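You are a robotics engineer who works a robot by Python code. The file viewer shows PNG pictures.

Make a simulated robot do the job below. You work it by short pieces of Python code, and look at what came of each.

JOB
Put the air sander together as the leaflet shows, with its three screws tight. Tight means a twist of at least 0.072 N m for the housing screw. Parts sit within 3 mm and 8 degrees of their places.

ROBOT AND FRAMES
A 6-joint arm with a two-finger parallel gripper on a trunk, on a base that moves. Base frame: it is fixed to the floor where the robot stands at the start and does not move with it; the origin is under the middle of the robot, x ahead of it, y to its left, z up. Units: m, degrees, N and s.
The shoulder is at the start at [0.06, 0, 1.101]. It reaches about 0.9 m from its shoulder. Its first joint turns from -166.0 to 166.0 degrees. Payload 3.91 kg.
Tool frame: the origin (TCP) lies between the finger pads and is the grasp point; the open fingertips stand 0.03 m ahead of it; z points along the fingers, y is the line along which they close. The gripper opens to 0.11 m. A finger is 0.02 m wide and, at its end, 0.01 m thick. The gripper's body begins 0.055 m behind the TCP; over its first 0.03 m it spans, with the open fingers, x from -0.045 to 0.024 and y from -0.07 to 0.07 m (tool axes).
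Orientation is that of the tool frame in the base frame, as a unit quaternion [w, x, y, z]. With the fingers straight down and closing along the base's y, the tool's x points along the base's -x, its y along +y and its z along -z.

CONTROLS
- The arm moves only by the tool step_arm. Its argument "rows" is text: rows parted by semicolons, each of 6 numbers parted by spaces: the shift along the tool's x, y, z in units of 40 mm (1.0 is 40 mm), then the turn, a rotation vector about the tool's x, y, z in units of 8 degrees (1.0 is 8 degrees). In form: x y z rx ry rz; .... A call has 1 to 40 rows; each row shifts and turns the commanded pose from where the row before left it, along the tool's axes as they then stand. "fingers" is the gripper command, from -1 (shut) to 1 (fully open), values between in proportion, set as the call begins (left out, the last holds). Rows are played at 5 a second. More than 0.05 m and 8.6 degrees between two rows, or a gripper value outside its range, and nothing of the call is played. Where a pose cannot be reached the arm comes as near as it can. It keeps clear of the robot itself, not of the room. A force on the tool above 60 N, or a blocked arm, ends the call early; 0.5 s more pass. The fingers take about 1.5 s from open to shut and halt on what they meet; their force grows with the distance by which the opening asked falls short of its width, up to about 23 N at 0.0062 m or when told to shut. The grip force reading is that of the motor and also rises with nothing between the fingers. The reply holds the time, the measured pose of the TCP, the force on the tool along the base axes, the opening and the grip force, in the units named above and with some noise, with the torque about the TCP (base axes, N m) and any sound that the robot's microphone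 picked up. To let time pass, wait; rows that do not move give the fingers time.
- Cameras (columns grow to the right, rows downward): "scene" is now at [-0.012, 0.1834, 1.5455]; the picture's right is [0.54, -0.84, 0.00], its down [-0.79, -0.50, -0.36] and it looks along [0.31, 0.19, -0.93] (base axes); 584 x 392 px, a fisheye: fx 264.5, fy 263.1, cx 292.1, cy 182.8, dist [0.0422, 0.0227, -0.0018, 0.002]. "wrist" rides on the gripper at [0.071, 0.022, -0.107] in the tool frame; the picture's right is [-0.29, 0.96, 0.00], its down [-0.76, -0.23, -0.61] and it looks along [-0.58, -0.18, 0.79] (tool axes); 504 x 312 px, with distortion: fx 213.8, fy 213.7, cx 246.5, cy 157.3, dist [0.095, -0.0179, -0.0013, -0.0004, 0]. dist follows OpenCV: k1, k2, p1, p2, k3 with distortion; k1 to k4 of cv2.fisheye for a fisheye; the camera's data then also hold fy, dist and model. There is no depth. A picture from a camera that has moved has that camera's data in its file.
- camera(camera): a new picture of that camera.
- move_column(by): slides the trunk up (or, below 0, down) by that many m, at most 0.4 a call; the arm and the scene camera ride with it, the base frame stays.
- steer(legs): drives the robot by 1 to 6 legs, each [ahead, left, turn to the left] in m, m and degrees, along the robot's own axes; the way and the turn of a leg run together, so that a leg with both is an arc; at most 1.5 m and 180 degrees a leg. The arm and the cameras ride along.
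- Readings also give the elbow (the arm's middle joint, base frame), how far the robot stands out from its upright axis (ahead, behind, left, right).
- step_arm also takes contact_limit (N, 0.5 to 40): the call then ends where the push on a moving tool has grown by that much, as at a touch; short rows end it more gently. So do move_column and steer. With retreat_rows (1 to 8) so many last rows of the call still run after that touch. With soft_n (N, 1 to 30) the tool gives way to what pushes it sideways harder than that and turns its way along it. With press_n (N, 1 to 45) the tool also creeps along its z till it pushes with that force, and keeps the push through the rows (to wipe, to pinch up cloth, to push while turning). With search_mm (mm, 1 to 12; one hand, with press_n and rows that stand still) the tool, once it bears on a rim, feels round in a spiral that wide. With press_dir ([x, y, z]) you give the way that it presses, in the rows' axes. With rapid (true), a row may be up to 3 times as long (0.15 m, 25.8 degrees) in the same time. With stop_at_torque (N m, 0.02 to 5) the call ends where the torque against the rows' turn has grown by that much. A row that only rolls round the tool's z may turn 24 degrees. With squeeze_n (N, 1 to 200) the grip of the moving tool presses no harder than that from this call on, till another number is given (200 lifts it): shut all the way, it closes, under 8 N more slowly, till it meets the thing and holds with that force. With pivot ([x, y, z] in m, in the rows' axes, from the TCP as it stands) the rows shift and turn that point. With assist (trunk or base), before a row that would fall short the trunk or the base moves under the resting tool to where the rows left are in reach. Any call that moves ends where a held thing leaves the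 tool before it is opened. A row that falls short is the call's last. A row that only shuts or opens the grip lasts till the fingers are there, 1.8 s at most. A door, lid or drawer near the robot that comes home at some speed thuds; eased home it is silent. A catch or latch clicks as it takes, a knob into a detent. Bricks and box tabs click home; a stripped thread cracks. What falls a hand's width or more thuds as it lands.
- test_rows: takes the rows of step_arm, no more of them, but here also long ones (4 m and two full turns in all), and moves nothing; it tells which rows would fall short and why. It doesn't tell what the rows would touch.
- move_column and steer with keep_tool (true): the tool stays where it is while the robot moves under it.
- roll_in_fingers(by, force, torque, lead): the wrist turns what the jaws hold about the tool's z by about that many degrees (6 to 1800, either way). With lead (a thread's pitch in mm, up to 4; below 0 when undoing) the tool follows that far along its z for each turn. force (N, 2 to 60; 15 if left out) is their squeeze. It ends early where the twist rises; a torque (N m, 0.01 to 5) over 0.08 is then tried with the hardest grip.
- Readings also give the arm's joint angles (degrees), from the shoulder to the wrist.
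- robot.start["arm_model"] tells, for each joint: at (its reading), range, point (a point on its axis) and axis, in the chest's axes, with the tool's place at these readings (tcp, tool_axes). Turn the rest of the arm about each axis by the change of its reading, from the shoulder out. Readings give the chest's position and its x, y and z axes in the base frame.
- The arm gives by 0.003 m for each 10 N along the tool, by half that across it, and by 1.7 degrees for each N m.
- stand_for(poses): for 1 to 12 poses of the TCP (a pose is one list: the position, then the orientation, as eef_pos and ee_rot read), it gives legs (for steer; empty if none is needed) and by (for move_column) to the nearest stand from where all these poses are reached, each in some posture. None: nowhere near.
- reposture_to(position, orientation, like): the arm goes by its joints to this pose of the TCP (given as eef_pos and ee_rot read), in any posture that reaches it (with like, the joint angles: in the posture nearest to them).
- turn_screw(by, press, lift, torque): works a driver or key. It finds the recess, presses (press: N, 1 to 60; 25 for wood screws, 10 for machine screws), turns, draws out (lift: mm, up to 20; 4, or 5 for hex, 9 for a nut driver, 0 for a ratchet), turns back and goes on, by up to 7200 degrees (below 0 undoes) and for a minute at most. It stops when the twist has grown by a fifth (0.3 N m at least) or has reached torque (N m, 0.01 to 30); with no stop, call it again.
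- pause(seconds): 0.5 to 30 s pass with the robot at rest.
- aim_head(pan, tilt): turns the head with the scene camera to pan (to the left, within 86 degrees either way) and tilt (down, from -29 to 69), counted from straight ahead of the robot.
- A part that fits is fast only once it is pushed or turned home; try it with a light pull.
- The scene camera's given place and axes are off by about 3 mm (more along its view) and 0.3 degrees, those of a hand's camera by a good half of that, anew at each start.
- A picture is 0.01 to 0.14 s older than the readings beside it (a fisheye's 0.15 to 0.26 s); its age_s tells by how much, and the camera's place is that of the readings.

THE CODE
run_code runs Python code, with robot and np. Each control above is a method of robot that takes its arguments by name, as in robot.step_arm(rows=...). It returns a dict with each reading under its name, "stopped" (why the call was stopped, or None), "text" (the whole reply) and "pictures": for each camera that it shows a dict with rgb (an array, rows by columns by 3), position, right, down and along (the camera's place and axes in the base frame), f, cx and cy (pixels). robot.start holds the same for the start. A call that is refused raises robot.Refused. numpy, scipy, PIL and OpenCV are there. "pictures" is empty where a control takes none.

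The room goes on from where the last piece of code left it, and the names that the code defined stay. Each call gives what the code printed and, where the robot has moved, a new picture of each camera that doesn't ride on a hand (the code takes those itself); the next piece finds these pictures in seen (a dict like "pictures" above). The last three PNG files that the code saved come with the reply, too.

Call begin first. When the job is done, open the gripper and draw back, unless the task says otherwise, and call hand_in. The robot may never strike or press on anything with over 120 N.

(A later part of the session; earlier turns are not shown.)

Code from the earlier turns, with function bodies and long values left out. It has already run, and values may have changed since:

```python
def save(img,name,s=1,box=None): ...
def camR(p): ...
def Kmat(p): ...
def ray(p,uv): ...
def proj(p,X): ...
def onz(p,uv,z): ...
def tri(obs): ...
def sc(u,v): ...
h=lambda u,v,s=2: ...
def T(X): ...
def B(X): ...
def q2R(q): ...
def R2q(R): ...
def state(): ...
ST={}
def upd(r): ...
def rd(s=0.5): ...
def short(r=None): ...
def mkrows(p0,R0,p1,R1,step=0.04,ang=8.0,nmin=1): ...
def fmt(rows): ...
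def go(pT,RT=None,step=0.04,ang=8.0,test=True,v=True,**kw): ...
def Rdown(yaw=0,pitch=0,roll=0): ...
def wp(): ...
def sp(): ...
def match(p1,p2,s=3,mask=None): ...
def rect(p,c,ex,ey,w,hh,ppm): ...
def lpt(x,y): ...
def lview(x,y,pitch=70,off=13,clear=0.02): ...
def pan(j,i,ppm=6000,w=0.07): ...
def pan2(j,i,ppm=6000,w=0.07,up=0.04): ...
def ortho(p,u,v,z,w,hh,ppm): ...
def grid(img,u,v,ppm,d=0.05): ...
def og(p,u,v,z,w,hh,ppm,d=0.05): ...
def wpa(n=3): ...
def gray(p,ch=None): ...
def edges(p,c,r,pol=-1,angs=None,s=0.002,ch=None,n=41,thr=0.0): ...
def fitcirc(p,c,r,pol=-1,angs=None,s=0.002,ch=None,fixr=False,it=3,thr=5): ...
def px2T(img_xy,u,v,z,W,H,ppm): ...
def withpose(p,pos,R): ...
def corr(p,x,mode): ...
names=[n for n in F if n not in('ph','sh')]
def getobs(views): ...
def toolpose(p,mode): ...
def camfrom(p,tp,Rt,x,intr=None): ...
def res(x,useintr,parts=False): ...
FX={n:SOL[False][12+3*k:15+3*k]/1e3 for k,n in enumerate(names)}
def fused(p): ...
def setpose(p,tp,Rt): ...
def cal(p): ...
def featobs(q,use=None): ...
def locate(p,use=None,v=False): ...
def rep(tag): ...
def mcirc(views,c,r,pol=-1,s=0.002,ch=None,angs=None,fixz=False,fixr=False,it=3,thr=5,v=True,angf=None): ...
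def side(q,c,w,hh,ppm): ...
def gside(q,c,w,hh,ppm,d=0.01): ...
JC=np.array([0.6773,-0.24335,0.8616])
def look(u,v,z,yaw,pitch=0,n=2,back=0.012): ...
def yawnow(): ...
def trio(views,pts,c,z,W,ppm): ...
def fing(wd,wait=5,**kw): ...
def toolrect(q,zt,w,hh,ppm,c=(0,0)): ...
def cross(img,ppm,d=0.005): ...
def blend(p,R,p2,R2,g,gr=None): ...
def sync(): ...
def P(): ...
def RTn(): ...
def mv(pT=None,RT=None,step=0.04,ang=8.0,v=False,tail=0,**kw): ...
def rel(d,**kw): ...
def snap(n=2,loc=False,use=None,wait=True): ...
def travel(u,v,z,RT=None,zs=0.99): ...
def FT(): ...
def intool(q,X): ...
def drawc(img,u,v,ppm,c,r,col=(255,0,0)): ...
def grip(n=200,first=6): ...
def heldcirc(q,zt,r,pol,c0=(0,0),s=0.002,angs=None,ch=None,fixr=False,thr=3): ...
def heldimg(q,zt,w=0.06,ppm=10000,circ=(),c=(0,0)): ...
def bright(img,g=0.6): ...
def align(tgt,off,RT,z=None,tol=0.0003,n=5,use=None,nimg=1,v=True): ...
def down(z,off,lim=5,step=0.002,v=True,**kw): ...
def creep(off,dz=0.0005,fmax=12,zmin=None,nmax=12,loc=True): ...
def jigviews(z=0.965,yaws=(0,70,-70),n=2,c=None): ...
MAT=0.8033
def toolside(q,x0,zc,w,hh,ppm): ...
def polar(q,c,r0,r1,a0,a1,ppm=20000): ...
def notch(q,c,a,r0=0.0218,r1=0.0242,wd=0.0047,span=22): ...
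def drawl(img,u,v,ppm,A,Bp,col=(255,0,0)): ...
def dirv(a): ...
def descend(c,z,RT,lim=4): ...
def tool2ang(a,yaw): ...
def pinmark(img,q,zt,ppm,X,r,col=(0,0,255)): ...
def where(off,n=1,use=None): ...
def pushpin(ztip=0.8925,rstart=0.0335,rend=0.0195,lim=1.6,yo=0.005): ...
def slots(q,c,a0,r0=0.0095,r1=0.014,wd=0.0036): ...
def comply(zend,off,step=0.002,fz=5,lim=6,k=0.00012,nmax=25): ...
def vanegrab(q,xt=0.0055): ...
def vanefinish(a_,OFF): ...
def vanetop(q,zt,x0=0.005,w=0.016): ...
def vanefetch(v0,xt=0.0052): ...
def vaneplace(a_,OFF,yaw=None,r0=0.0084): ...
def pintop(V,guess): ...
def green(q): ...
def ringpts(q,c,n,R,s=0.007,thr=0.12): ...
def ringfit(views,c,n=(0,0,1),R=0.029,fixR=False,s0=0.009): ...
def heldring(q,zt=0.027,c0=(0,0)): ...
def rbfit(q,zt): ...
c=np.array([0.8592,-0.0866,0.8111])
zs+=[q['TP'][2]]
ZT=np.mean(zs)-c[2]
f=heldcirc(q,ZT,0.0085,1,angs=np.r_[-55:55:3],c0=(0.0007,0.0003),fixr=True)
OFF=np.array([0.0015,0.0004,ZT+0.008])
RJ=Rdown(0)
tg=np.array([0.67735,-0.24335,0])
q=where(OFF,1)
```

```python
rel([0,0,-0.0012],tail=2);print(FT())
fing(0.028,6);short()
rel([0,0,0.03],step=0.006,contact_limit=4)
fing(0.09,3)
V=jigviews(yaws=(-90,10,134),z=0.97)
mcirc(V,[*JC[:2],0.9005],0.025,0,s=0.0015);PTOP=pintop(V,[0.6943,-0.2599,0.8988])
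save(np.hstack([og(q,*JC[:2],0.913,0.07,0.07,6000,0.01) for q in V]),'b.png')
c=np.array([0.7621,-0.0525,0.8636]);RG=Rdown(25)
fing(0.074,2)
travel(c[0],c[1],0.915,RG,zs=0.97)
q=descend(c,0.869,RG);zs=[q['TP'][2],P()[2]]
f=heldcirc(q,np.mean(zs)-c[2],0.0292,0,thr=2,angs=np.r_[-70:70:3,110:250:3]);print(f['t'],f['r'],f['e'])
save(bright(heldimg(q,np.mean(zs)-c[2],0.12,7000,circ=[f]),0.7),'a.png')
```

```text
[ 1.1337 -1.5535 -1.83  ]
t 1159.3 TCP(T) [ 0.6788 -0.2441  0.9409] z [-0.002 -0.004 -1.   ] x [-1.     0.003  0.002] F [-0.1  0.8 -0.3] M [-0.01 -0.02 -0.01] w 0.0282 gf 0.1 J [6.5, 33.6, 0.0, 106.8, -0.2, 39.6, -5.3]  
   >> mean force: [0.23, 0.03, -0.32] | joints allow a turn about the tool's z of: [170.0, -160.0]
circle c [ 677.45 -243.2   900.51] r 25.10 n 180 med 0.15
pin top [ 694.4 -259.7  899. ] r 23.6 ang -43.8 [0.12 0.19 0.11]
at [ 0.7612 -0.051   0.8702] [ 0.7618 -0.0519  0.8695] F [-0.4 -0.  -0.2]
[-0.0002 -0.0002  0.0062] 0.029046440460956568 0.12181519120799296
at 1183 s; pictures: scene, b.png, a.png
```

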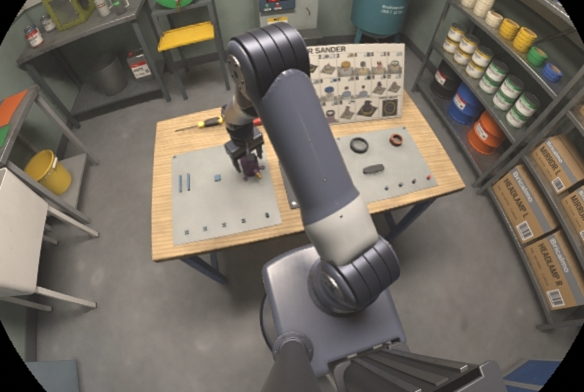

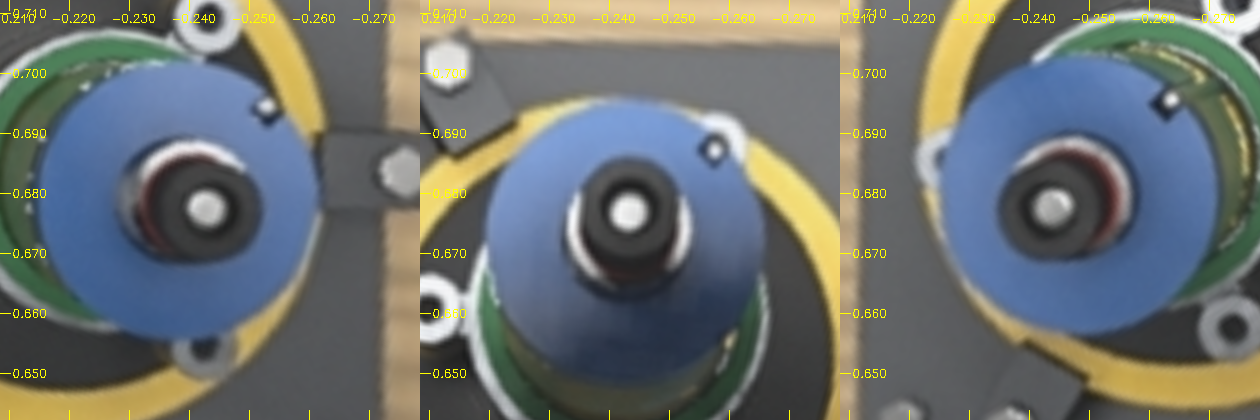

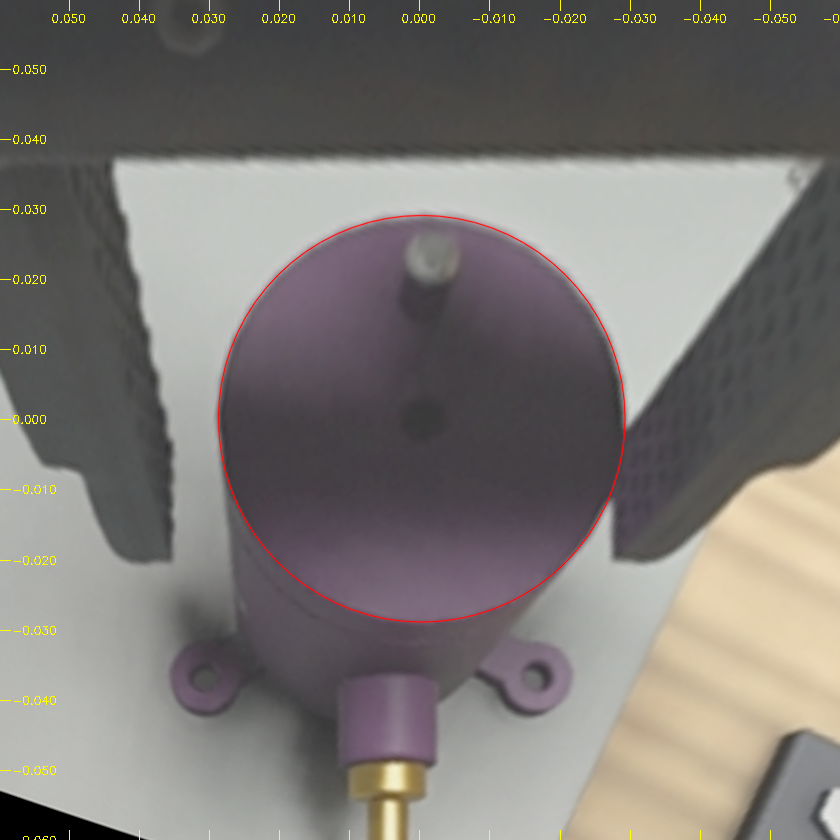

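```python
def hmeas(q,ZT,dz=0.0555):
    f=heldcirc(q,ZT,0.0291,0,thr=2,angs=np.r_[-70:70:3,110:250:3]);print(' top',f['t'],'%.4f %.2f'%(f['r'],f['e']))
    L=[]
    for sgn in (1,-1):
        g=heldcirc(q,ZT+dz,0.0033,0,c0=(0.0205+f['t'][0],0.0355*sgn),thr=2,s=0.0018)
        h_=heldcirc(q,ZT+dz,0.0073,0,c0=g['t'][:2],thr=2,s=0.0015,angs=np.r_[0:130:5]*sgn+sgn*10)
        print(' lug',g['t'],'%.4f %.2f'%(g['r'],g['e']),h_ and h_['t'],h_ and round(h_['r'],4));L.append(g)
    d=L[0]['t']-L[1]['t'];print(' span %.2f ang %.2f mid'%(np.linalg.norm(d)*1e3,np.degrees(np.arctan2(d[0],d[1]))),(L[0]['t']+L[1]['t'])/2)
    return f,L
grip();q=snap(2);zs+=[q['TP'][2]];ZT=np.mean(zs)-c[2];print(ZT,zs);hmeas(q,ZT)
rel([0,0,0.02],step=0.004);rel([0,0,0.1],step=0.02)
q=snap(3);short();f,L=hmeas(q,ZT)
save(bright(heldimg(q,ZT+0.0555,0.12,8000,circ=L),0.7),'a.png')
```

```text
t 1187.5 TCP(T) [ 0.7617 -0.0512  0.8702] z [-0.    -0.002 -1.   ] x [-0.909 -0.418  0.001] F [ 0.3 -0.2  0.7] M [ 0.03 -0.01 -0.02] w 0.0588 gf 23.0 J [-18.2, 53.2, 0.0, 85.2, -0.2, 41.6, -5.5]  
   >> mean force: [0.27, 0.03, 0.01] | joints allow a turn about the tool's z of: [170.0, -160.0]
0.005955354822192449 [np.float64(0.8701546862737237), np.float64(0.8694821401958033), np.float64(0.8690292379970501)]
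 top [0.0001 0.0006 0.006 ] 0.0290 0.08
 lug [0.0201 0.0366 0.0615] 0.0031 0.14 [0.0202 0.036  0.0615] 0.0077
 lug [ 0.0202 -0.0352  0.0615] 0.0034 0.05 [ 0.0202 -0.0352  0.0615] 0.0076
 span 71.79 ang -0.05 mid [0.0201 0.0007 0.0615]
t 1191.4 TCP(T) [ 0.7604 -0.0537  0.9908] z [-0.    -0.002 -1.   ] x [-0.909 -0.418  0.001] F [ 0.7  0.6 -1. ] M [-0.01  0.   -0.01] w 0.0588 gf 22.6 J [-18.1, 39.5, 0.0, 83.6, -0.1, 56.9, -5.7]  
   >> mean force: [0.18, -0.25, -1.14]
 top [0.0001 0.0005 0.006 ] 0.0291 0.12
 lug [0.0208 0.0359 0.0615] 0.0024 0.11 [0.0202 0.036  0.0615] 0.0076
 lug [ 0.0209 -0.0344  0.0615] 0.0022 0.16 [ 0.0202 -0.0351  0.0615] 0.0076
 span 70.28 ang -0.05 mid [0.0208 0.0008 0.0615]
at 1191 s; pictures: scene, a.png
```

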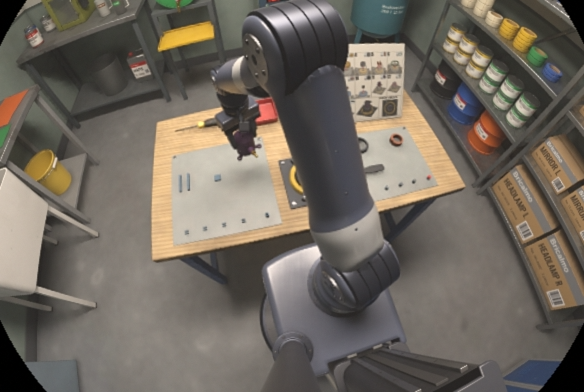

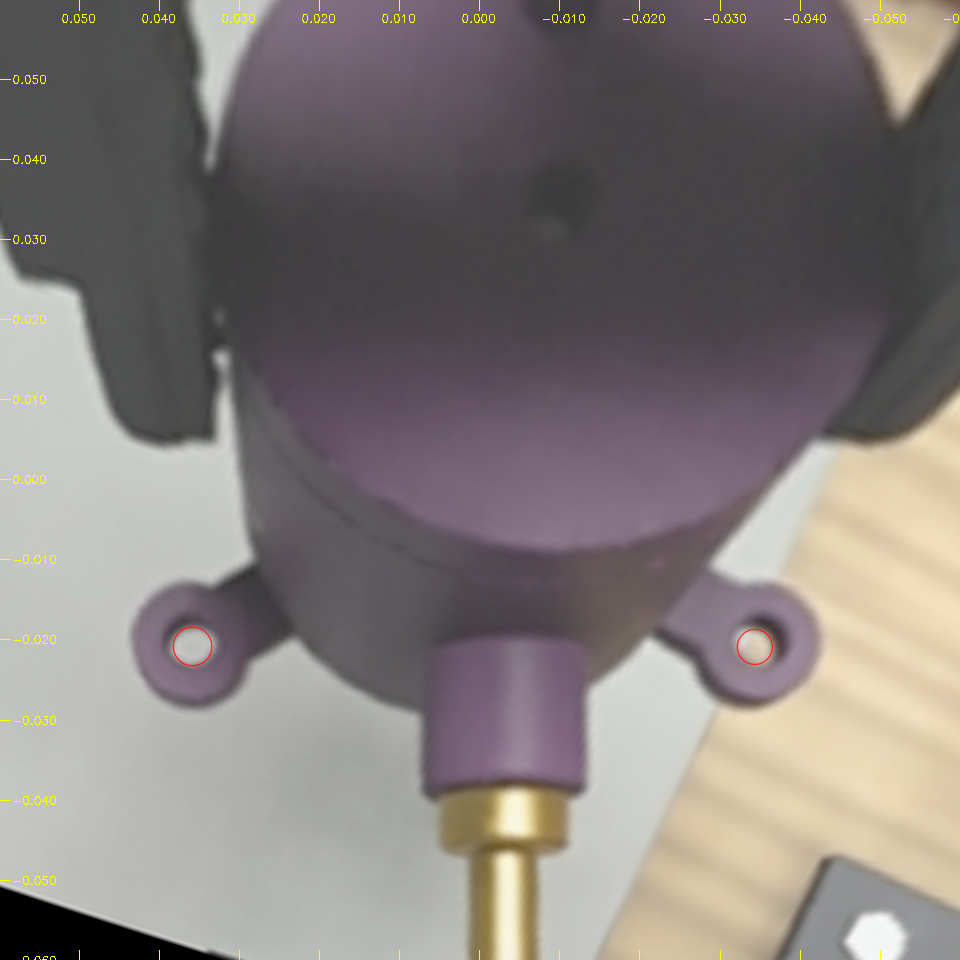

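```python
OFF=np.array([-0.0003,0.00045,0.0664]);RJ=Rdown(89.4);tg=np.array([0.67745,-0.2433,0])
NB=[n for n in names if n[0]!='l']
travel(tg[0],tg[1],0.995,RJ,zs=1.01)
q=align(tg,OFF,RJ,z=0.92,n=2,tol=0.0006,use=NB)
r=down(0.904,OFF,lim=3,step=0.002)
q=align(tg,OFF,RJ,z=0.9035,n=6,tol=0.0003,use=NB)
q=snap(2,True,NB);hmeas(q,ZT)
save(bright(heldimg(q,OFF[2],0.12,8000),0.7),'a.png')
```

```text
align [ 678.31 -242.01  927.63] err [-0.86 -1.29 -7.63] rot [-0.29  0.12 -0.06] ['b4', 'c3'] 0.04
 align [ 676.06 -243.76  921.34] err [ 1.39  0.46 -1.34] rot [ 0.22 -0.03 -0.07] ['b4', 'c3'] 0.05
 down: pt [ 676.4 -243.7  903.8] read [ 677.6 -244.2  902.4] F [-1.  -0.5 -1.1] 
 align [ 676.11 -244.    902.72] err [1.34 0.7  0.78] rot [ 0.18 -0.02 -0.02] ['c3'] 0.02
 align [ 676.81 -244.22  904.22] err [ 0.64  0.92 -0.72] rot [0.17 0.06 0.01] ['c3'] 0.00
 align [ 677.8  -243.09  902.77] err [-0.35 -0.21  0.73] rot [ 0.18  0.08 -0.06] ['c3'] 0.01
 align [ 677.11 -242.92  902.12] err [ 0.34 -0.38  1.38] rot [ 0.24 -0.01 -0.05] ['c3'] 0.01
 align [ 677.74 -243.83  904.53] err [-0.29  0.53 -1.03] rot [ 0.21  0.02 -0.07] ['c3'] 0.02
 align [ 677.32 -243.05  903.75] err [ 0.13 -0.25 -0.25] rot [ 0.28 -0.   -0.01] ['c3'] 0.00
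 top [0.0002 0.0005 0.006 ] 0.0291 0.09
 lug [0.0203 0.0362 0.0615] 0.0032 0.08 [0.0187 0.0406 0.0615] 0.0048
 lug [ 0.0201 -0.0353  0.0615] 0.0031 0.15 [ 0.02   -0.0354  0.0615] 0.0069
 span 71.47 ang 0.18 mid [0.0202 0.0004 0.0615]
at 1205 s; pictures: scene, a.png
```

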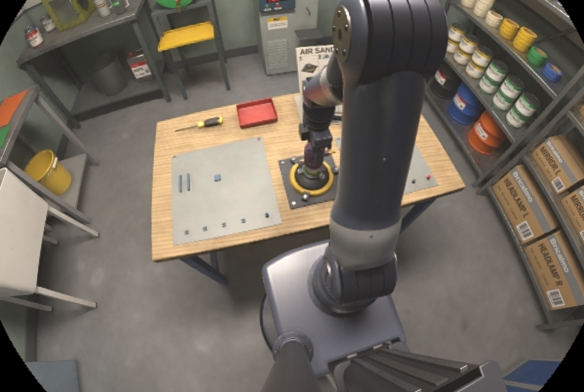

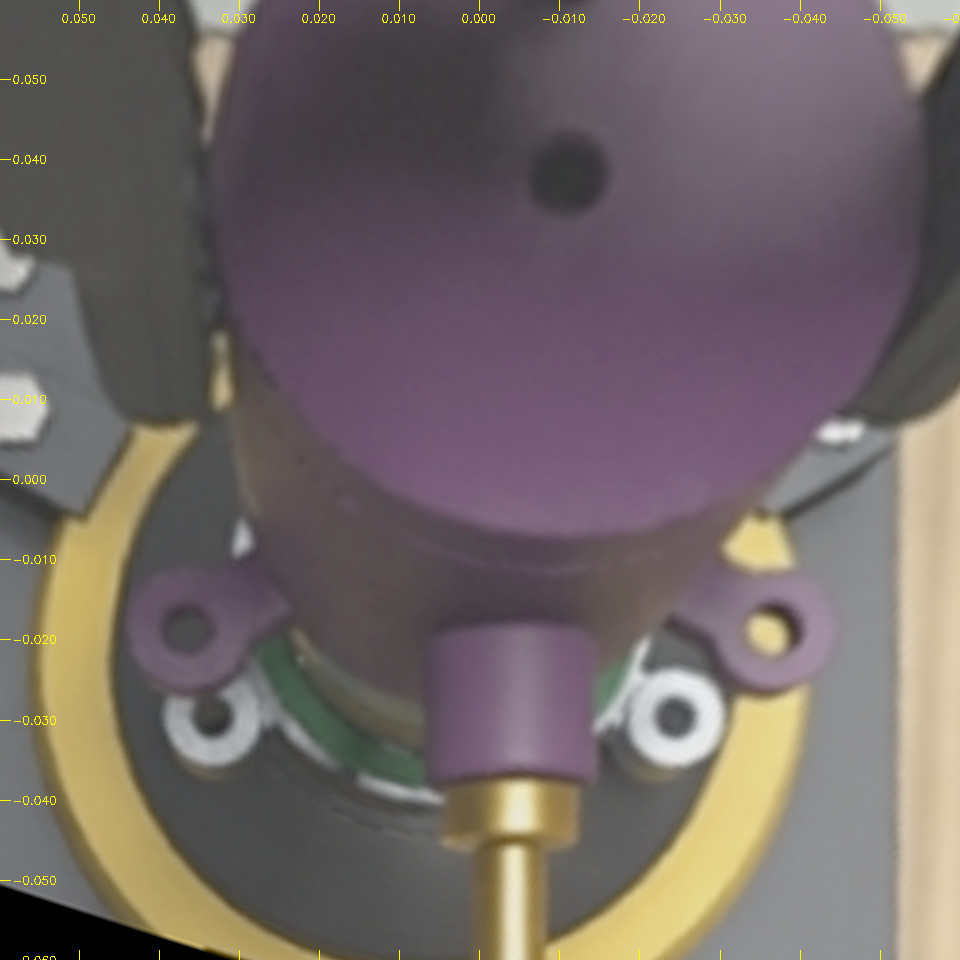

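```python
U2=NB+['l2','l3']
q=align(tg,OFF,RJ,z=0.9035,n=5,tol=0.0003,use=U2)
comply(0.893,OFF,step=0.001,fz=3,k=0.0002,nmax=12)
q=where(OFF,2,U2)
save(bright(heldimg(q,OFF[2],0.12,7000),0.7),'a.png')
```

```text
align [ 677.41 -243.09  903.86] err [ 0.04 -0.21 -0.36] rot [ 0.28 -0.   -0.02] ['c3', 'l2', 'l3'] 0.02
  z 902.9 read 903.2 F [ 0.2  0.2 -1.4] M [-0.01  0.03  0.02] w 0.0588 
  z 902.0 read 903.2 F [ 0.1  0.2 -1.4] M [-0.03  0.02  0.01] w 0.0588 
  z 901.2 read 903.2 F [ 0.  -0.1 -1.7] M [0. 0. 0.] w 0.0588 
  z 900.3 read 900.6 F [-0.  -0.2 -1.2] M [-0.02  0.05  0.01] w 0.0588 
  z 899.4 read 900.7 F [ 0.   0.1 -1.4] M [ 0.03 -0.03 -0.01] w 0.0588 
  z 898.5 read 899.5 F [ 0.2  0.2 -1.2] M [-0.02  0.01 -0.02] w 0.0588 
  z 897.6 read 898.6 F [-0.1 -0.2 -0.9] M [0.02 0.02 0.03] w 0.0588 
  z 896.7 read 897.1 F [-0.1 -0.4 -1.2] M [ 0.    0.   -0.02] w 0.0588 
  z 895.6 read 895.2 F [-0.3  0.1 -1.1] M [ 0.01 -0.02  0.  ] w 0.0588 
  z 894.5 read 893.5 F [ 0.1 -0.1 -1.4] M [ 0.01 -0.02  0.  ] w 0.0588 
  z 893.5 read 893.9 F [-0.1 -0.1 -1.3] M [-0.02  0.01  0.01] w 0.0588 
  z 892.9 read 892.4 F [ 0.2 -0.2 -0.9] M [ 0.02  0.03 -0.01] w 0.0588 
 where [ 677.79 -243.1   892.8 ] F [ 0.   0.2 -1.2] M [-0.02  0.04  0.  ] ['c3', 'l2'] 0.02
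at 1217 s; pictures: scene, a.png
```

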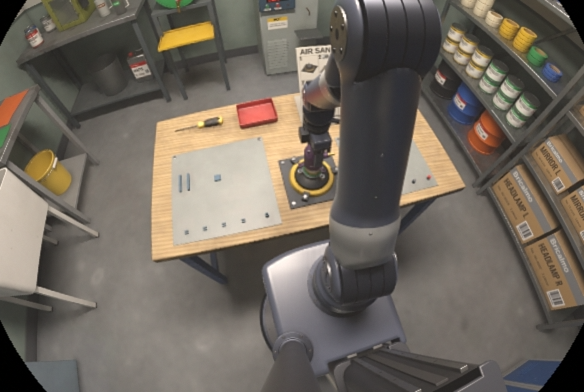

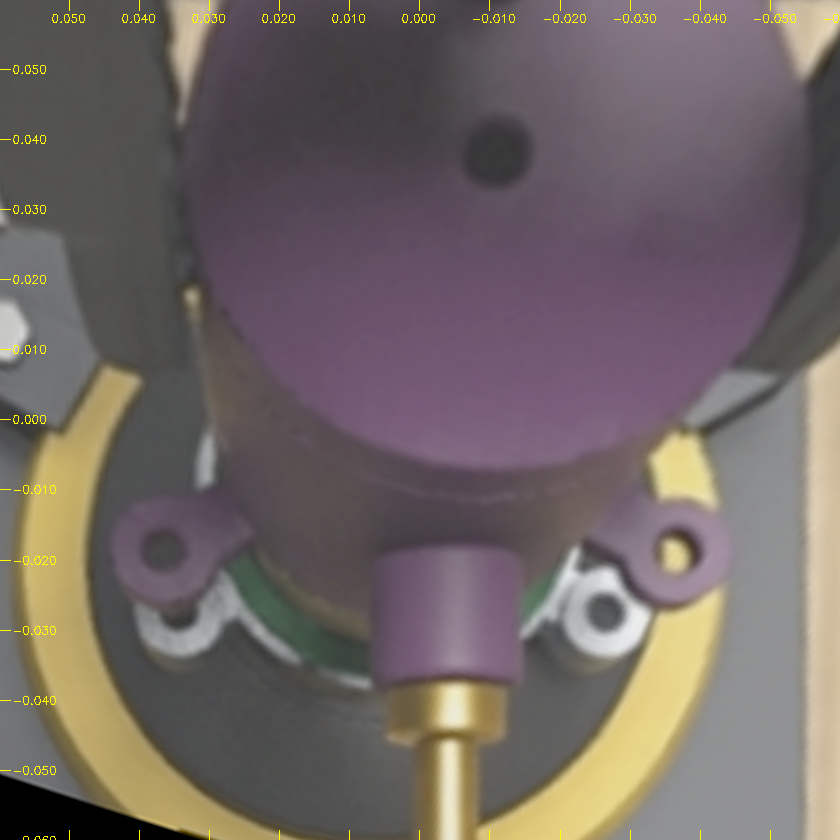

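```python
rel([-0.0002,-0.0001,-0.001])
r=down(0.877,OFF,lim=3,step=0.001)
q=where(OFF,1,NB)
comply(0.8665,OFF,step=0.001,fz=2,k=0.0002,nmax=12)
q=where(OFF,3,NB)
def lugimg(q,z=0.8695):
    ims=[]
    for n in ('l1','l2','l3'):
        im=bright(ortho(q,*FX[n][:2],z,0.024,0.024,15000),0.7).copy();drawc(im,*FX[n][:2],15000,FX[n],0.0032);ims.append(im)
    return np.hstack(ims)
save(np.vstack([lugimg(q,q['TP'][2]-0.0615),lugimg(q,0.8645)]),'a.png')
```

```text
down: pt [ 677.5 -243.4  877.1] read [ 677.9 -243.9  877.8] F [ 0.5 -0.1 -1.2] 
 where [ 677.99 -243.29  877.09] F [ 0.3  0.2 -1.4] M [ 0.02 -0.04  0.02] ['c3'] 0.00
  z 876.1 read 876.4 F [-0.2  0.1 -1.2] M [ 0.02  0.04 -0.04] w 0.0588 
  z 875.1 read 875.4 F [ 0.3 -0.1 -1.2] M [-0.01 -0.01  0.01] w 0.0588 
  z 874.3 read 875.4 F [ 0.   0.2 -1.2] M [-0.02 -0.01  0.  ] w 0.0588 
  z 873.2 read 872.6 F [-0.4 -0.2 -1. ] M [0.01 0.01 0.  ] w 0.0588 
  z 872.2 read 872.1 F [-0.1 -0.2 -1. ] M [0.05 0.04 0.02] w 0.0588 
  z 871.1 read 870.2 F [-0.1 -0.3 -0.9] M [-0.01 -0.01  0.02] w 0.0588 
  z 870.1 read 870.6 F [-0.  -0.  -1.1] M [ 0.02  0.01 -0.03] w 0.0588 
  z 869.2 read 869.4 F [ 0.1 -0.1 -1.3] M [-0.02 -0.03  0.  ] w 0.0588 
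  z 868.3 read 869.5 F [-0.9 -0.8 -0.7] M [-0.06  0.06 -0.05] w 0.0588 
  z 867.2 read 866.2 F [ 0.2 -0.3 -1.2] M [0.04 0.02 0.03] w 0.0588 
  z 866.5 read 866.4 F [ 0.1  0.  -1. ] M [ 0.03 -0.02  0.01] w 0.0588 
 where [ 678.11 -242.53  865.69] F [-0.1 -0.1 -1.2] M [-0.02 -0.02  0.  ] ['c3'] 0.00
at 1232 s; pictures: scene, a.png
```

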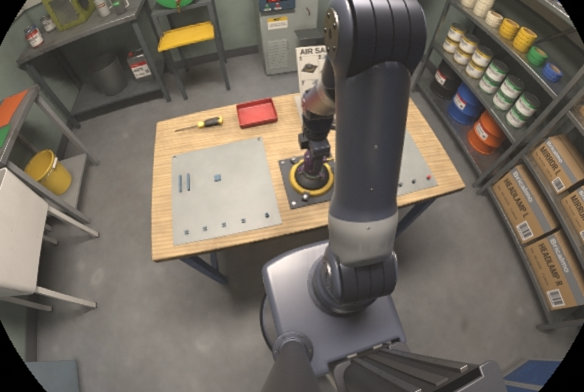

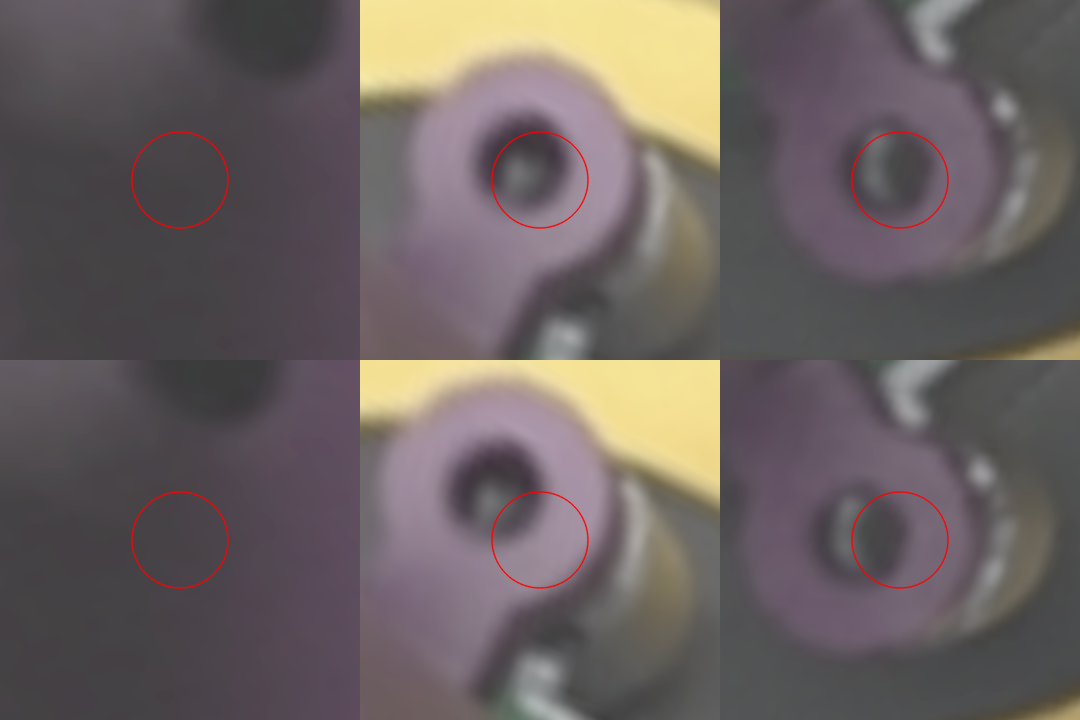

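```python
tg=np.array([0.6773,-0.24335,0])
q=align(tg,OFF,RJ,z=0.8662,n=7,tol=0.0003,use=NB)
r=creep(OFF,dz=0.0005,fmax=1.5,nmax=8,loc=False)
q=where(OFF,3,NB)
save(np.vstack([lugimg(q,q['TP'][2]-0.0615),lugimg(q,0.8645)]),'a.png')
```

```text
align [ 678.12 -242.53  865.69] err [-0.82 -0.82  0.51] rot [ 0.2   0.01 -0.08] ['c3'] 0.00
 align [ 677.8  -243.81  866.53] err [-0.5   0.46 -0.33] rot [0.21 0.   0.01] ['b2', 'c3'] 0.03
 align [ 677.44 -243.18  865.71] err [-0.14 -0.17  0.49] rot [ 0.27 -0.05 -0.01] ['b2', 'c3'] 0.01
  cmd z 865.5  F [-0.1 -0.  -0.7] M [0. 0. 0.] w 0.0588 
  cmd z 865.2  F [ 0.6 -0.7 -1.1] M [ 0.02 -0.02  0.  ] w 0.0588 
  cmd z 864.7  F [1.  0.7 0.2] M [-0.01  0.02 -0.02] w 0.0588 
  cmd z 864.3  F [ 1.2 -1.5  1.6] M [ 0.04 -0.08  0.02] w 0.0588 
 where [ 676.72 -243.34  865.01] F [ 1.3 -1.2  1.5] M [-0.01 -0.06  0.  ] ['b2', 'c3'] 0.03
at 1239 s; pictures: scene, a.png
```

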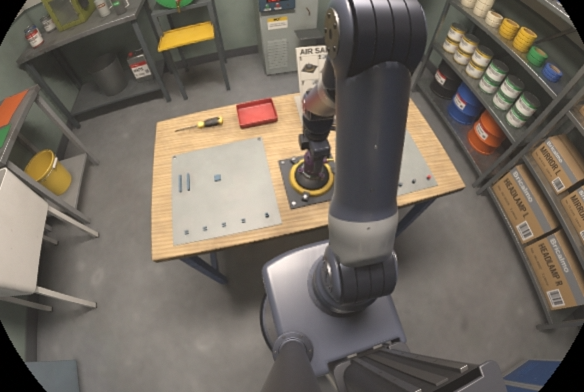

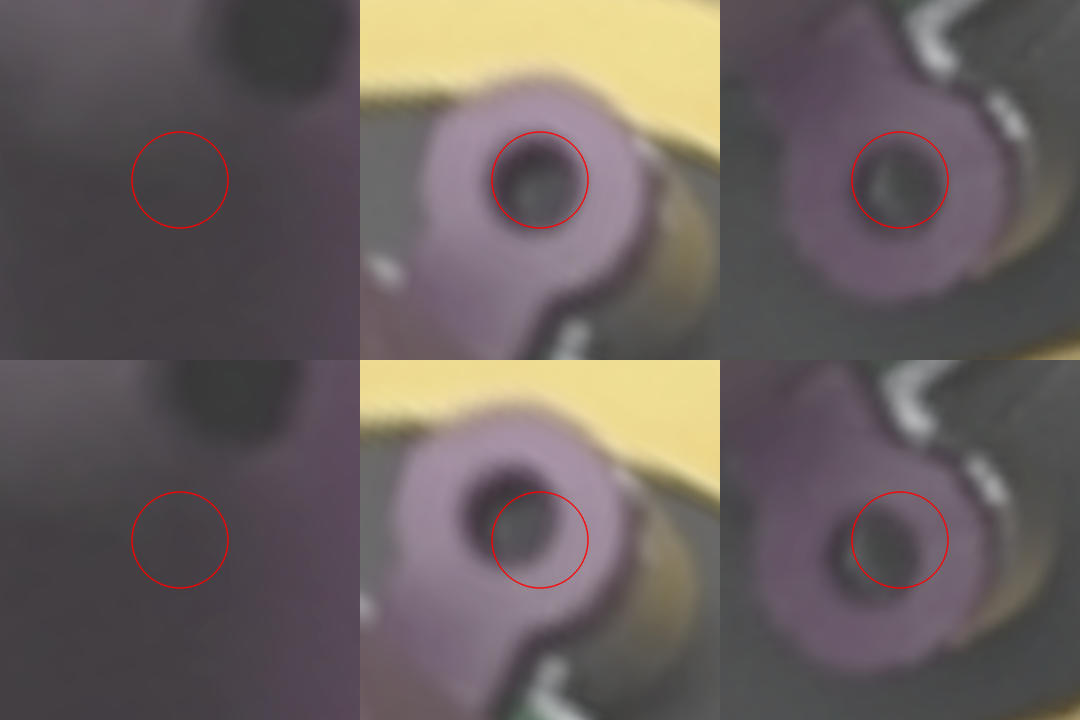

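```python
rel([0.0003,-0.0001,0],tail=1)
r=creep(OFF,dz=0.0007,fmax=6,nmax=5,loc=False)
q=where(OFF,1,NB)
rel([0,0,0.0018],step=0.001,tail=2);print(FT())
fing(0.07,6);short()
rel([0,0,0.05],step=0.008,contact_limit=4)
fing(0.11,3)
def lugviews(z=0.985):
    V=[]
    for n,yaw in (('l2',149.4),('l3',29.4),('l1',-90.6)):
        mv([JC[0],JC[1],z],Rdown(yaw));V.append(snap(3,True,NB))
    return V
V=lugviews()
print([q['O'] for q in V])
save(np.vstack([lugimg(q,0.87) for q in V]),'a.png')
cH,_=mcirc(V,[*JC[:2],0.925],0.0291,0,s=0.0015)
for n in ('l1','l2','l3'):
    print(n,FX[n]*1e3)
```

```text
cmd z 864.2  F [1.3 0.5 4.3] M [ 0.03 -0.24  0.04] w 0.0588 
  cmd z 863.5  F [1.4 0.3 4.5] M [-0.01 -0.14  0.07] w 0.0588 
  cmd z 862.8  F [-1.  -0.9  7.6] M [-0.01 -0.11 -0.06] w 0.0588 
 where [ 676.29 -243.62  865.13] F [-1.  -1.4  6.8] M [ 0.1  -0.1   0.03] ['b2', 'c3'] 0.02
[-0.4625  0.1377  2.31  ]
t 1244.9 TCP(T) [ 0.6764 -0.2445  0.931 ] z [-0.001 -0.004 -1.   ] x [-0.01  -1.     0.004] F [-0.1  0.   0.5] M [-0.01 -0.02  0.  ] w 0.0697 gf 0.1 J [6.4, 34.9, 0.0, 107.1, -0.4, 37.9, -94.8]  
   >> mean force: [0.03, -0.25, 0.17] | joints allow a turn about the tool's z of: [260.0, -70.0]
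[['b1', 'b3', 'c1'], ['b1', 'b2', 'c2'], ['b2', 'b3', 'c3']]
circle c [ 676.55 -243.22  924.49] r 29.36 n 180 med 0.15
l1 [ 677.7225 -202.3031  864.5199]
l2 [ 712.6106 -264.286   864.5414]
l3 [ 641.541  -263.4762  864.4476]
at 1259 s; pictures: scene, a.png
```

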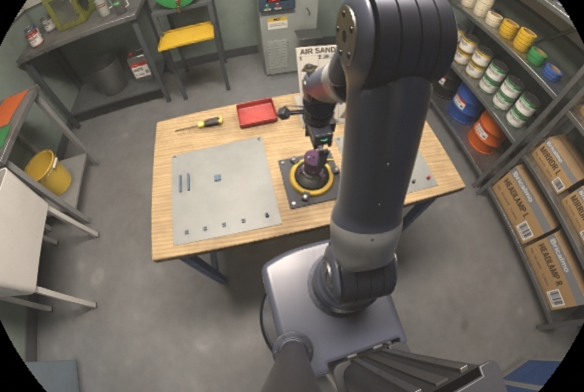

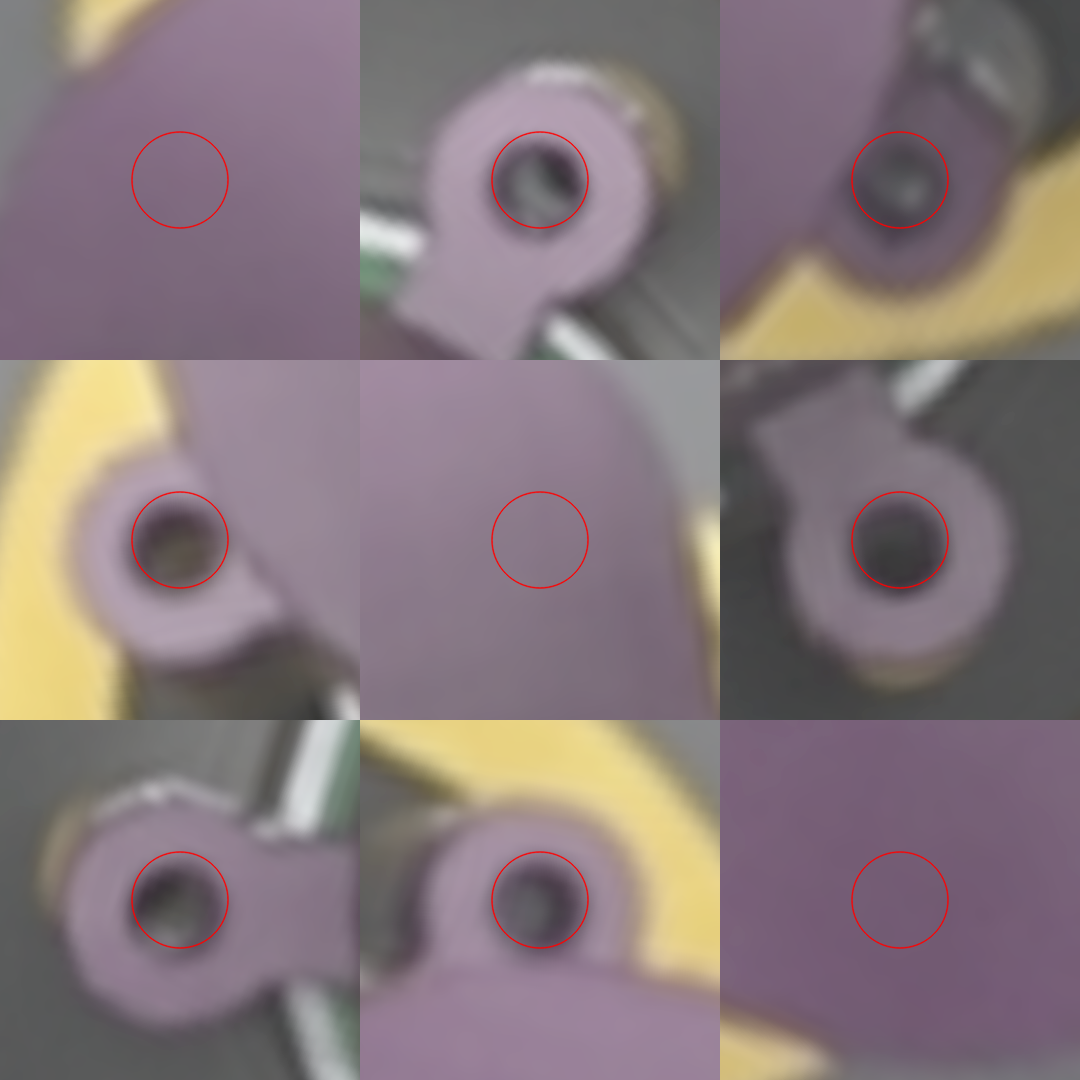

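```python
mv([0.64,-0.4,0.99],Rdown(-10))
SVW=[]
for (v,yaw,pi,d) in ((-0.477,0,0,0.075),(-0.532,0,0,0.075),(-0.586,0,0,0.075),(-0.586,-90,0,0.075),(-0.477,-90,0,0.075),(-0.532,-150,0,0.075),(-0.532,-150,30,0.085),(-0.532,-100,35,0.085)):
    RT=Rdown(yaw,pi)
    try: mv(np.array([0.573,v,0.815])-RT[:,2]*d,RT);SVW.append(snap(3))
    except RuntimeError: pass
print(len(SVW))
save(np.vstack([np.hstack([bright(gside(q,[0.5735,-0.532,0.814],0.03,0.04,14000,0.005),0.8) for q in (SVW[-1],SVW[-2],SVW[1])]),np.hstack([bright(og(SVW[k],0.5735,v,0.8215,0.03,0.03,14000,0.005),0.8) for k,v in ((0,-0.477),(1,-0.532),(2,-0.586))])]),'a.png')
```

```text
8
at 1279 s; pictures: scene, a.png
```

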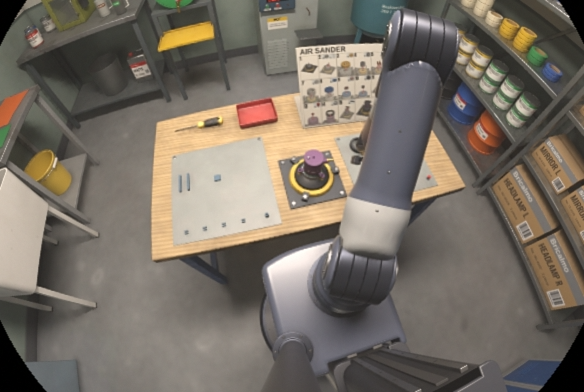

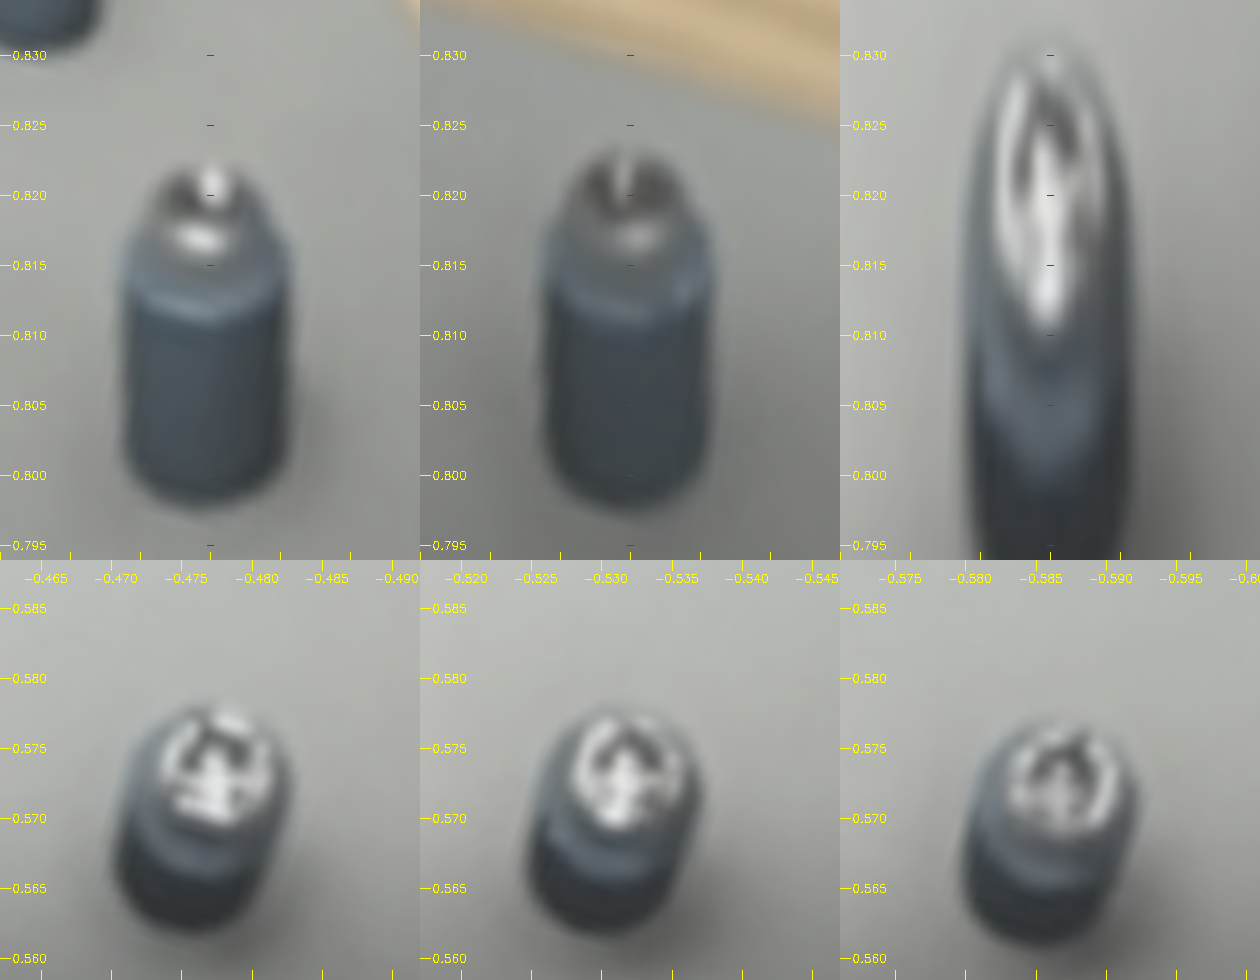

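```python
def holderfit(q,c):
    """near rim of the holder's foot, against the mat"""
    d=T(q['position'])-c;a0=np.degrees(np.arctan2(d[1],d[0]))
    return fitcirc(q,[c[0],c[1],MAT-0.0003],0.0061,1,angs=np.arange(a0-75,a0+76,5),s=0.002,fixr=True,thr=2)
for k,v in ((0,-0.477),(1,-0.532),(2,-0.586),(3,-0.586),(4,-0.477),(5,-0.532)):
    f=holderfit(SVW[k],np.array([0.573,v,0]));print(f['c'],round(f['e'],2))
def screwhover(c,xt=-0.0025,yaw=0):
    RG=Rdown(yaw);o=RG@np.array([xt,0.0003,0])
    fing(0.02,2)
    travel(c[0]-o[0],c[1]-o[1],0.872,RG,zs=0.93)
    for z in (0.857,0.8485):
        q=snap(2);f=holderfit(q,c);t=intool(q,f['c']);print(' screw in tool',t,round(f['e'],2))
        d=RG@np.array([t[0]-xt,t[1]-0.0003,0]);mv(np.r_[(P()+d)[:2],z],RG,step=0.003,contact_limit=2.5)
    q=snap(3);f=holderfit(q,c);print(' screw in tool',intool(q,f['c']),round(f['e'],2),q['TP'],P())
    return q
mv(np.r_[P()[:2],0.93],Rdown(-50))
c=np.array([0.5735,-0.477,0.82])
q=screwhover(c)
save(bright(heldimg(q,q['TP'][2]-0.8195,0.04,16000),0.7),'a.png')
```

```text
[ 0.5741 -0.4777  0.803 ] 0.03
[ 0.574 -0.532  0.803] 0.05
[ 0.5731 -0.5872  0.803 ] 0.05
[ 0.5728 -0.5871  0.803 ] 0.05
[ 0.5749 -0.4778  0.803 ] 0.03
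[ 0.5737 -0.5315  0.803 ] 0.05
 screw in tool [-0.0055 -0.0021  0.0691] 0.05
 screw in tool [-0.0007  0.0014  0.0541] 0.07
 screw in tool [-0.0026  0.0004  0.0464] 0.11 [ 0.5718 -0.477   0.8494] [ 0.5719 -0.4776  0.8489]
at 1289 s; pictures: scene, a.png
```

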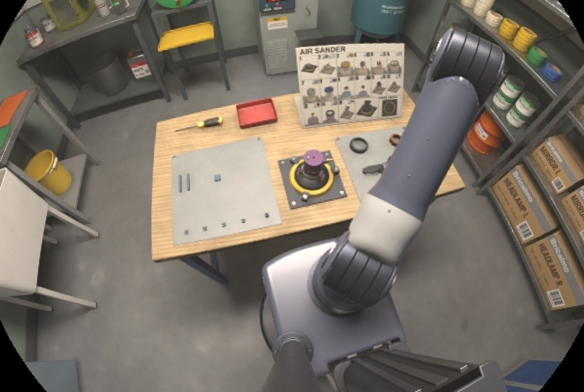

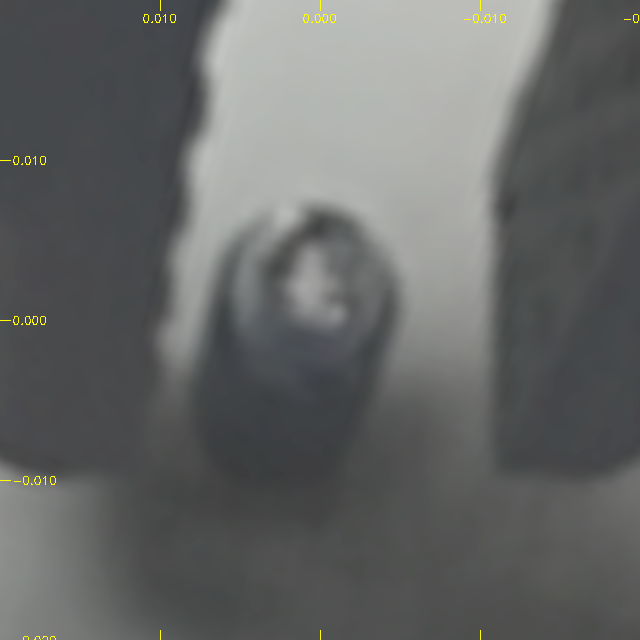

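```python
def screwgrab():
    fing(0.0108,4);print('w',ST['r']['grip_width'])
    for k in range(8):
        rel([0,0,-0.0005],tail=3);F_=FT();print('  z cmd %.1f read %.1f'%(P()[2]*1e3,ST['p'][2]*1e3),F_.round(1),ST['r']['grip_width'])
        if F_[2]>0.9 or P()[2]<0.8462: break
    if F_[2]>2.5: rel([0,0,0.0005],tail=2)
    q=snap(1);print(q['TP'],FT())
    fing(0,8,squeeze_n=8);short()
screwgrab()
```

```text
w 0.0105
  z cmd 848.3 read 847.4 [ 0.2 -0.3 -0.1] 0.0105
  z cmd 847.8 read 847.5 [-0.2 -0.4 -0.1] 0.0105
  z cmd 847.2 read 847.0 [-0.1 -0.3  0. ] 0.0105
  z cmd 846.9 read 848.5 [-0.1  0.2  0.1] 0.0105
  z cmd 846.4 read 848.5 [-1.3  0.9  4.2] 0.0105
[ 0.5723 -0.4784  0.8472] [-0.8315  0.2876  1.16  ]
t 1297.9 TCP(T) [ 0.572  -0.478   0.8485] z [-0.003 -0.001 -1.   ] x [-1.    -0.001  0.003] F [-0.1 -0.1  1.4] M [ 0.03 -0.02  0.  ] w 0.0085 gf 8.8 J [46.9, 48.7, 0.0, 105.1, -0.1, 26.3, -46.2]  
   >> mean force: [0.39, 0.03, 1.14] | joints allow a turn about the tool's z of: [220.0, -120.0]
at 1298 s; pictures: scene
```

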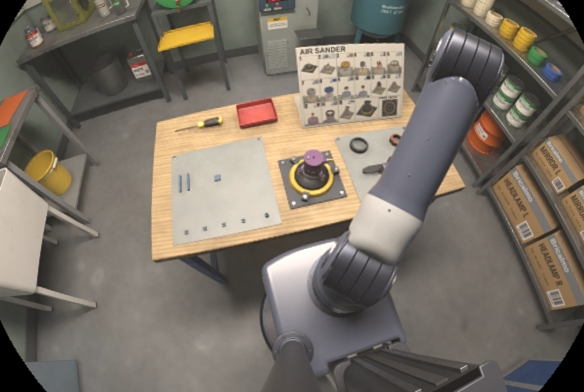

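```python
def screwlift():
    fing(0,3,squeeze_n=14)
    rel([0,0,0.016],step=0.002,contact_limit=5);rel([0,0,0.05],step=0.02)
    q=snap(4);short()
    return q
def simg(q,zt=0.0425):
    img=bright(heldimg(q,zt,0.03,20000,c=(-0.004,0)),0.75);return img
q=screwlift()
save(np.hstack([simg(q,0.028),simg(q)]),'a.png')
```

```text
t 1302.0 TCP(T) [ 0.5723 -0.4773  0.9121] z [-0.003 -0.001 -1.   ] x [-1.    -0.001  0.003] F [-0.4 -0.3 -0.5] M [-0.02  0.01  0.03] w 0.0082 gf 16.7 J [46.9, 38.5, 0.0, 105.6, -0.1, 36.0, -46.1]  
   >> mean force: [-0.16, 0.27, -0.45]
at 1302 s; pictures: scene, a.png
```

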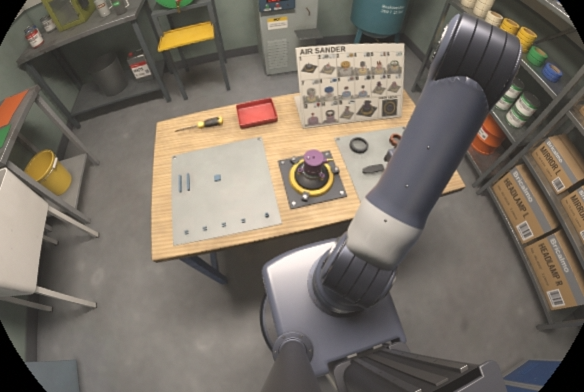

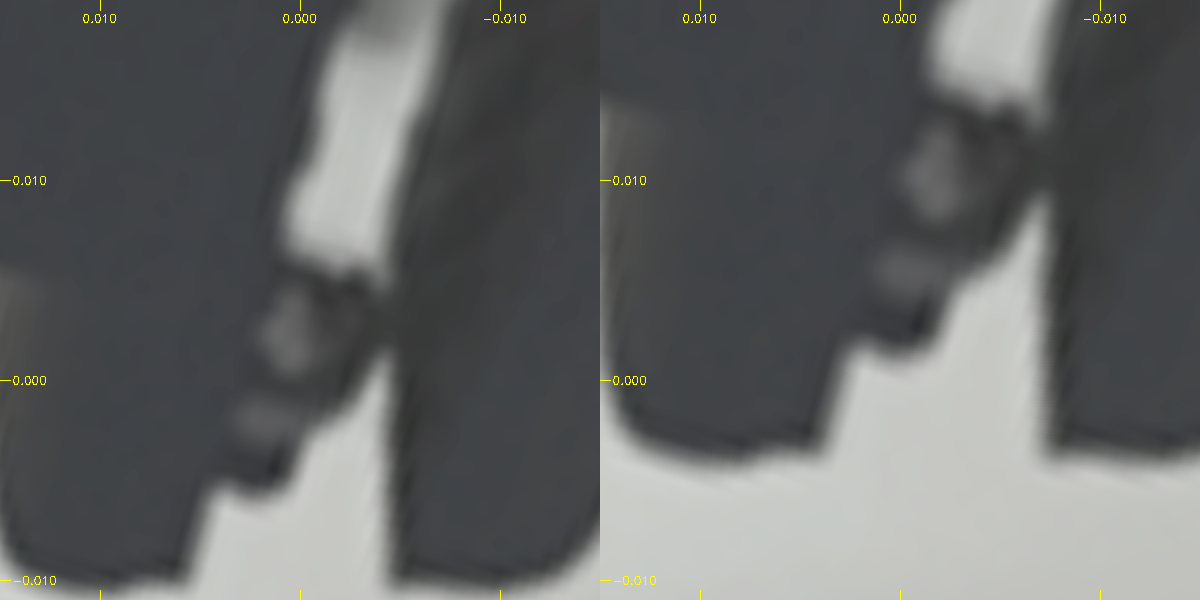

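```python
LY={'l1':-90.6,'l2':149.4,'l3':29.4}
def screwplace(n,OFF,d=(-0.00035,0.00005)):
    RJ=Rdown(LY[n]);tg=FX[n]+np.r_[d,0];tcp=tg-RJ@OFF
    travel(tcp[0],tcp[1],0.99,RJ,zs=0.99)
    snap(1,True,NB)
    mv(np.r_[tcp[:2],0.878+OFF[2]],RJ,step=0.004,contact_limit=3)
    q=align(tg,OFF,RJ,z=0.8725,n=8,tol=0.0003,use=NB)
    q=snap(3,True,NB);a=bright(heldimg(q,q['TP'][2]-0.8698,0.03,16000,c=(-0.003,0)),0.7)
    r=down(0.858,OFF,lim=2,step=0.0006)
    q=where(OFF,3,NB)
    return np.hstack([a,bright(heldimg(q,q['TP'][2]-0.8698,0.03,16000,c=(-0.003,0)),0.7)])
OFF=np.array([-0.0028,0.0003,0.0425])
save(screwplace('l1',OFF),'a.png')
```

```text
align [ 677.86 -200.9   878.49] err [-0.49 -1.35 -5.99] rot [-0.09  0.16  0.09] ['b4', 'c1', 'c3'] 0.05
 align [ 678.41 -202.93  873.29] err [-1.04  0.68 -0.79] rot [-0.16  0.09  0.19] ['b2', 'c1', 'c3'] 0.04
 align [ 677.03 -202.05  872.72] err [ 0.34 -0.21 -0.22] rot [-0.13  0.15  0.11] ['b2', 'b4', 'c1', 'c3'] 0.05
 align [ 677.33 -202.69  872.25] err [0.04 0.44 0.25] rot [-0.13  0.14  0.13] ['b4', 'c1', 'c3'] 0.07
 align [ 676.92 -202.    871.92] err [ 0.46 -0.26  0.58] rot [-0.17  0.1   0.16] ['b4', 'c1'] 0.01
 align [ 677.28 -202.61  872.48] err [0.09 0.35 0.02] rot [-0.15  0.19  0.1 ] ['b4', 'c1', 'c3'] 0.05
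 align [ 677.3  -202.58  872.41] err [0.07 0.33 0.09] rot [-0.14  0.16  0.11] ['b4', 'c1', 'c3'] 0.06
 align [ 676.95 -201.98  872.8 ] err [ 0.42 -0.27 -0.3 ] rot [-0.12  0.12  0.14] ['c1', 'c3'] 0.03
t 1323.4 TCP(T) [ 0.6778 -0.2007  0.9045] z [ 0.006  0.002 -1.   ] x [0.01  1.    0.002] F [2.3 0.6 0.2] M [-0.03 -0.06 -0.03] w 0.0082 gf 17.2 J [-0.2, 38.7, 0.0, 107.9, 0.3, 33.0, 91.4] STOP stopped in row 20: the force on the tool changed by as much as was asked; the commanded pose now lies on the row's line, as far along as the tool got
   >> joints allow a turn about the tool's z of: [80.0, -260.0] | stopped in row 20: the force on the tool changed by as much as was asked; the commanded pose now lies on the row's line, as far along as the tool got
 down: pt [ 677. -202.  862.] read [ 678.2 -203.4  862. ] F [2.3 0.6 0.2] STOP
 where [ 677.62 -202.52  861.86] F [ 2.5  0.1 -0.1] M [-0.   -0.09  0.06] ['b4', 'c1'] 0.02
at 1324 s; pictures: scene, a.png
```

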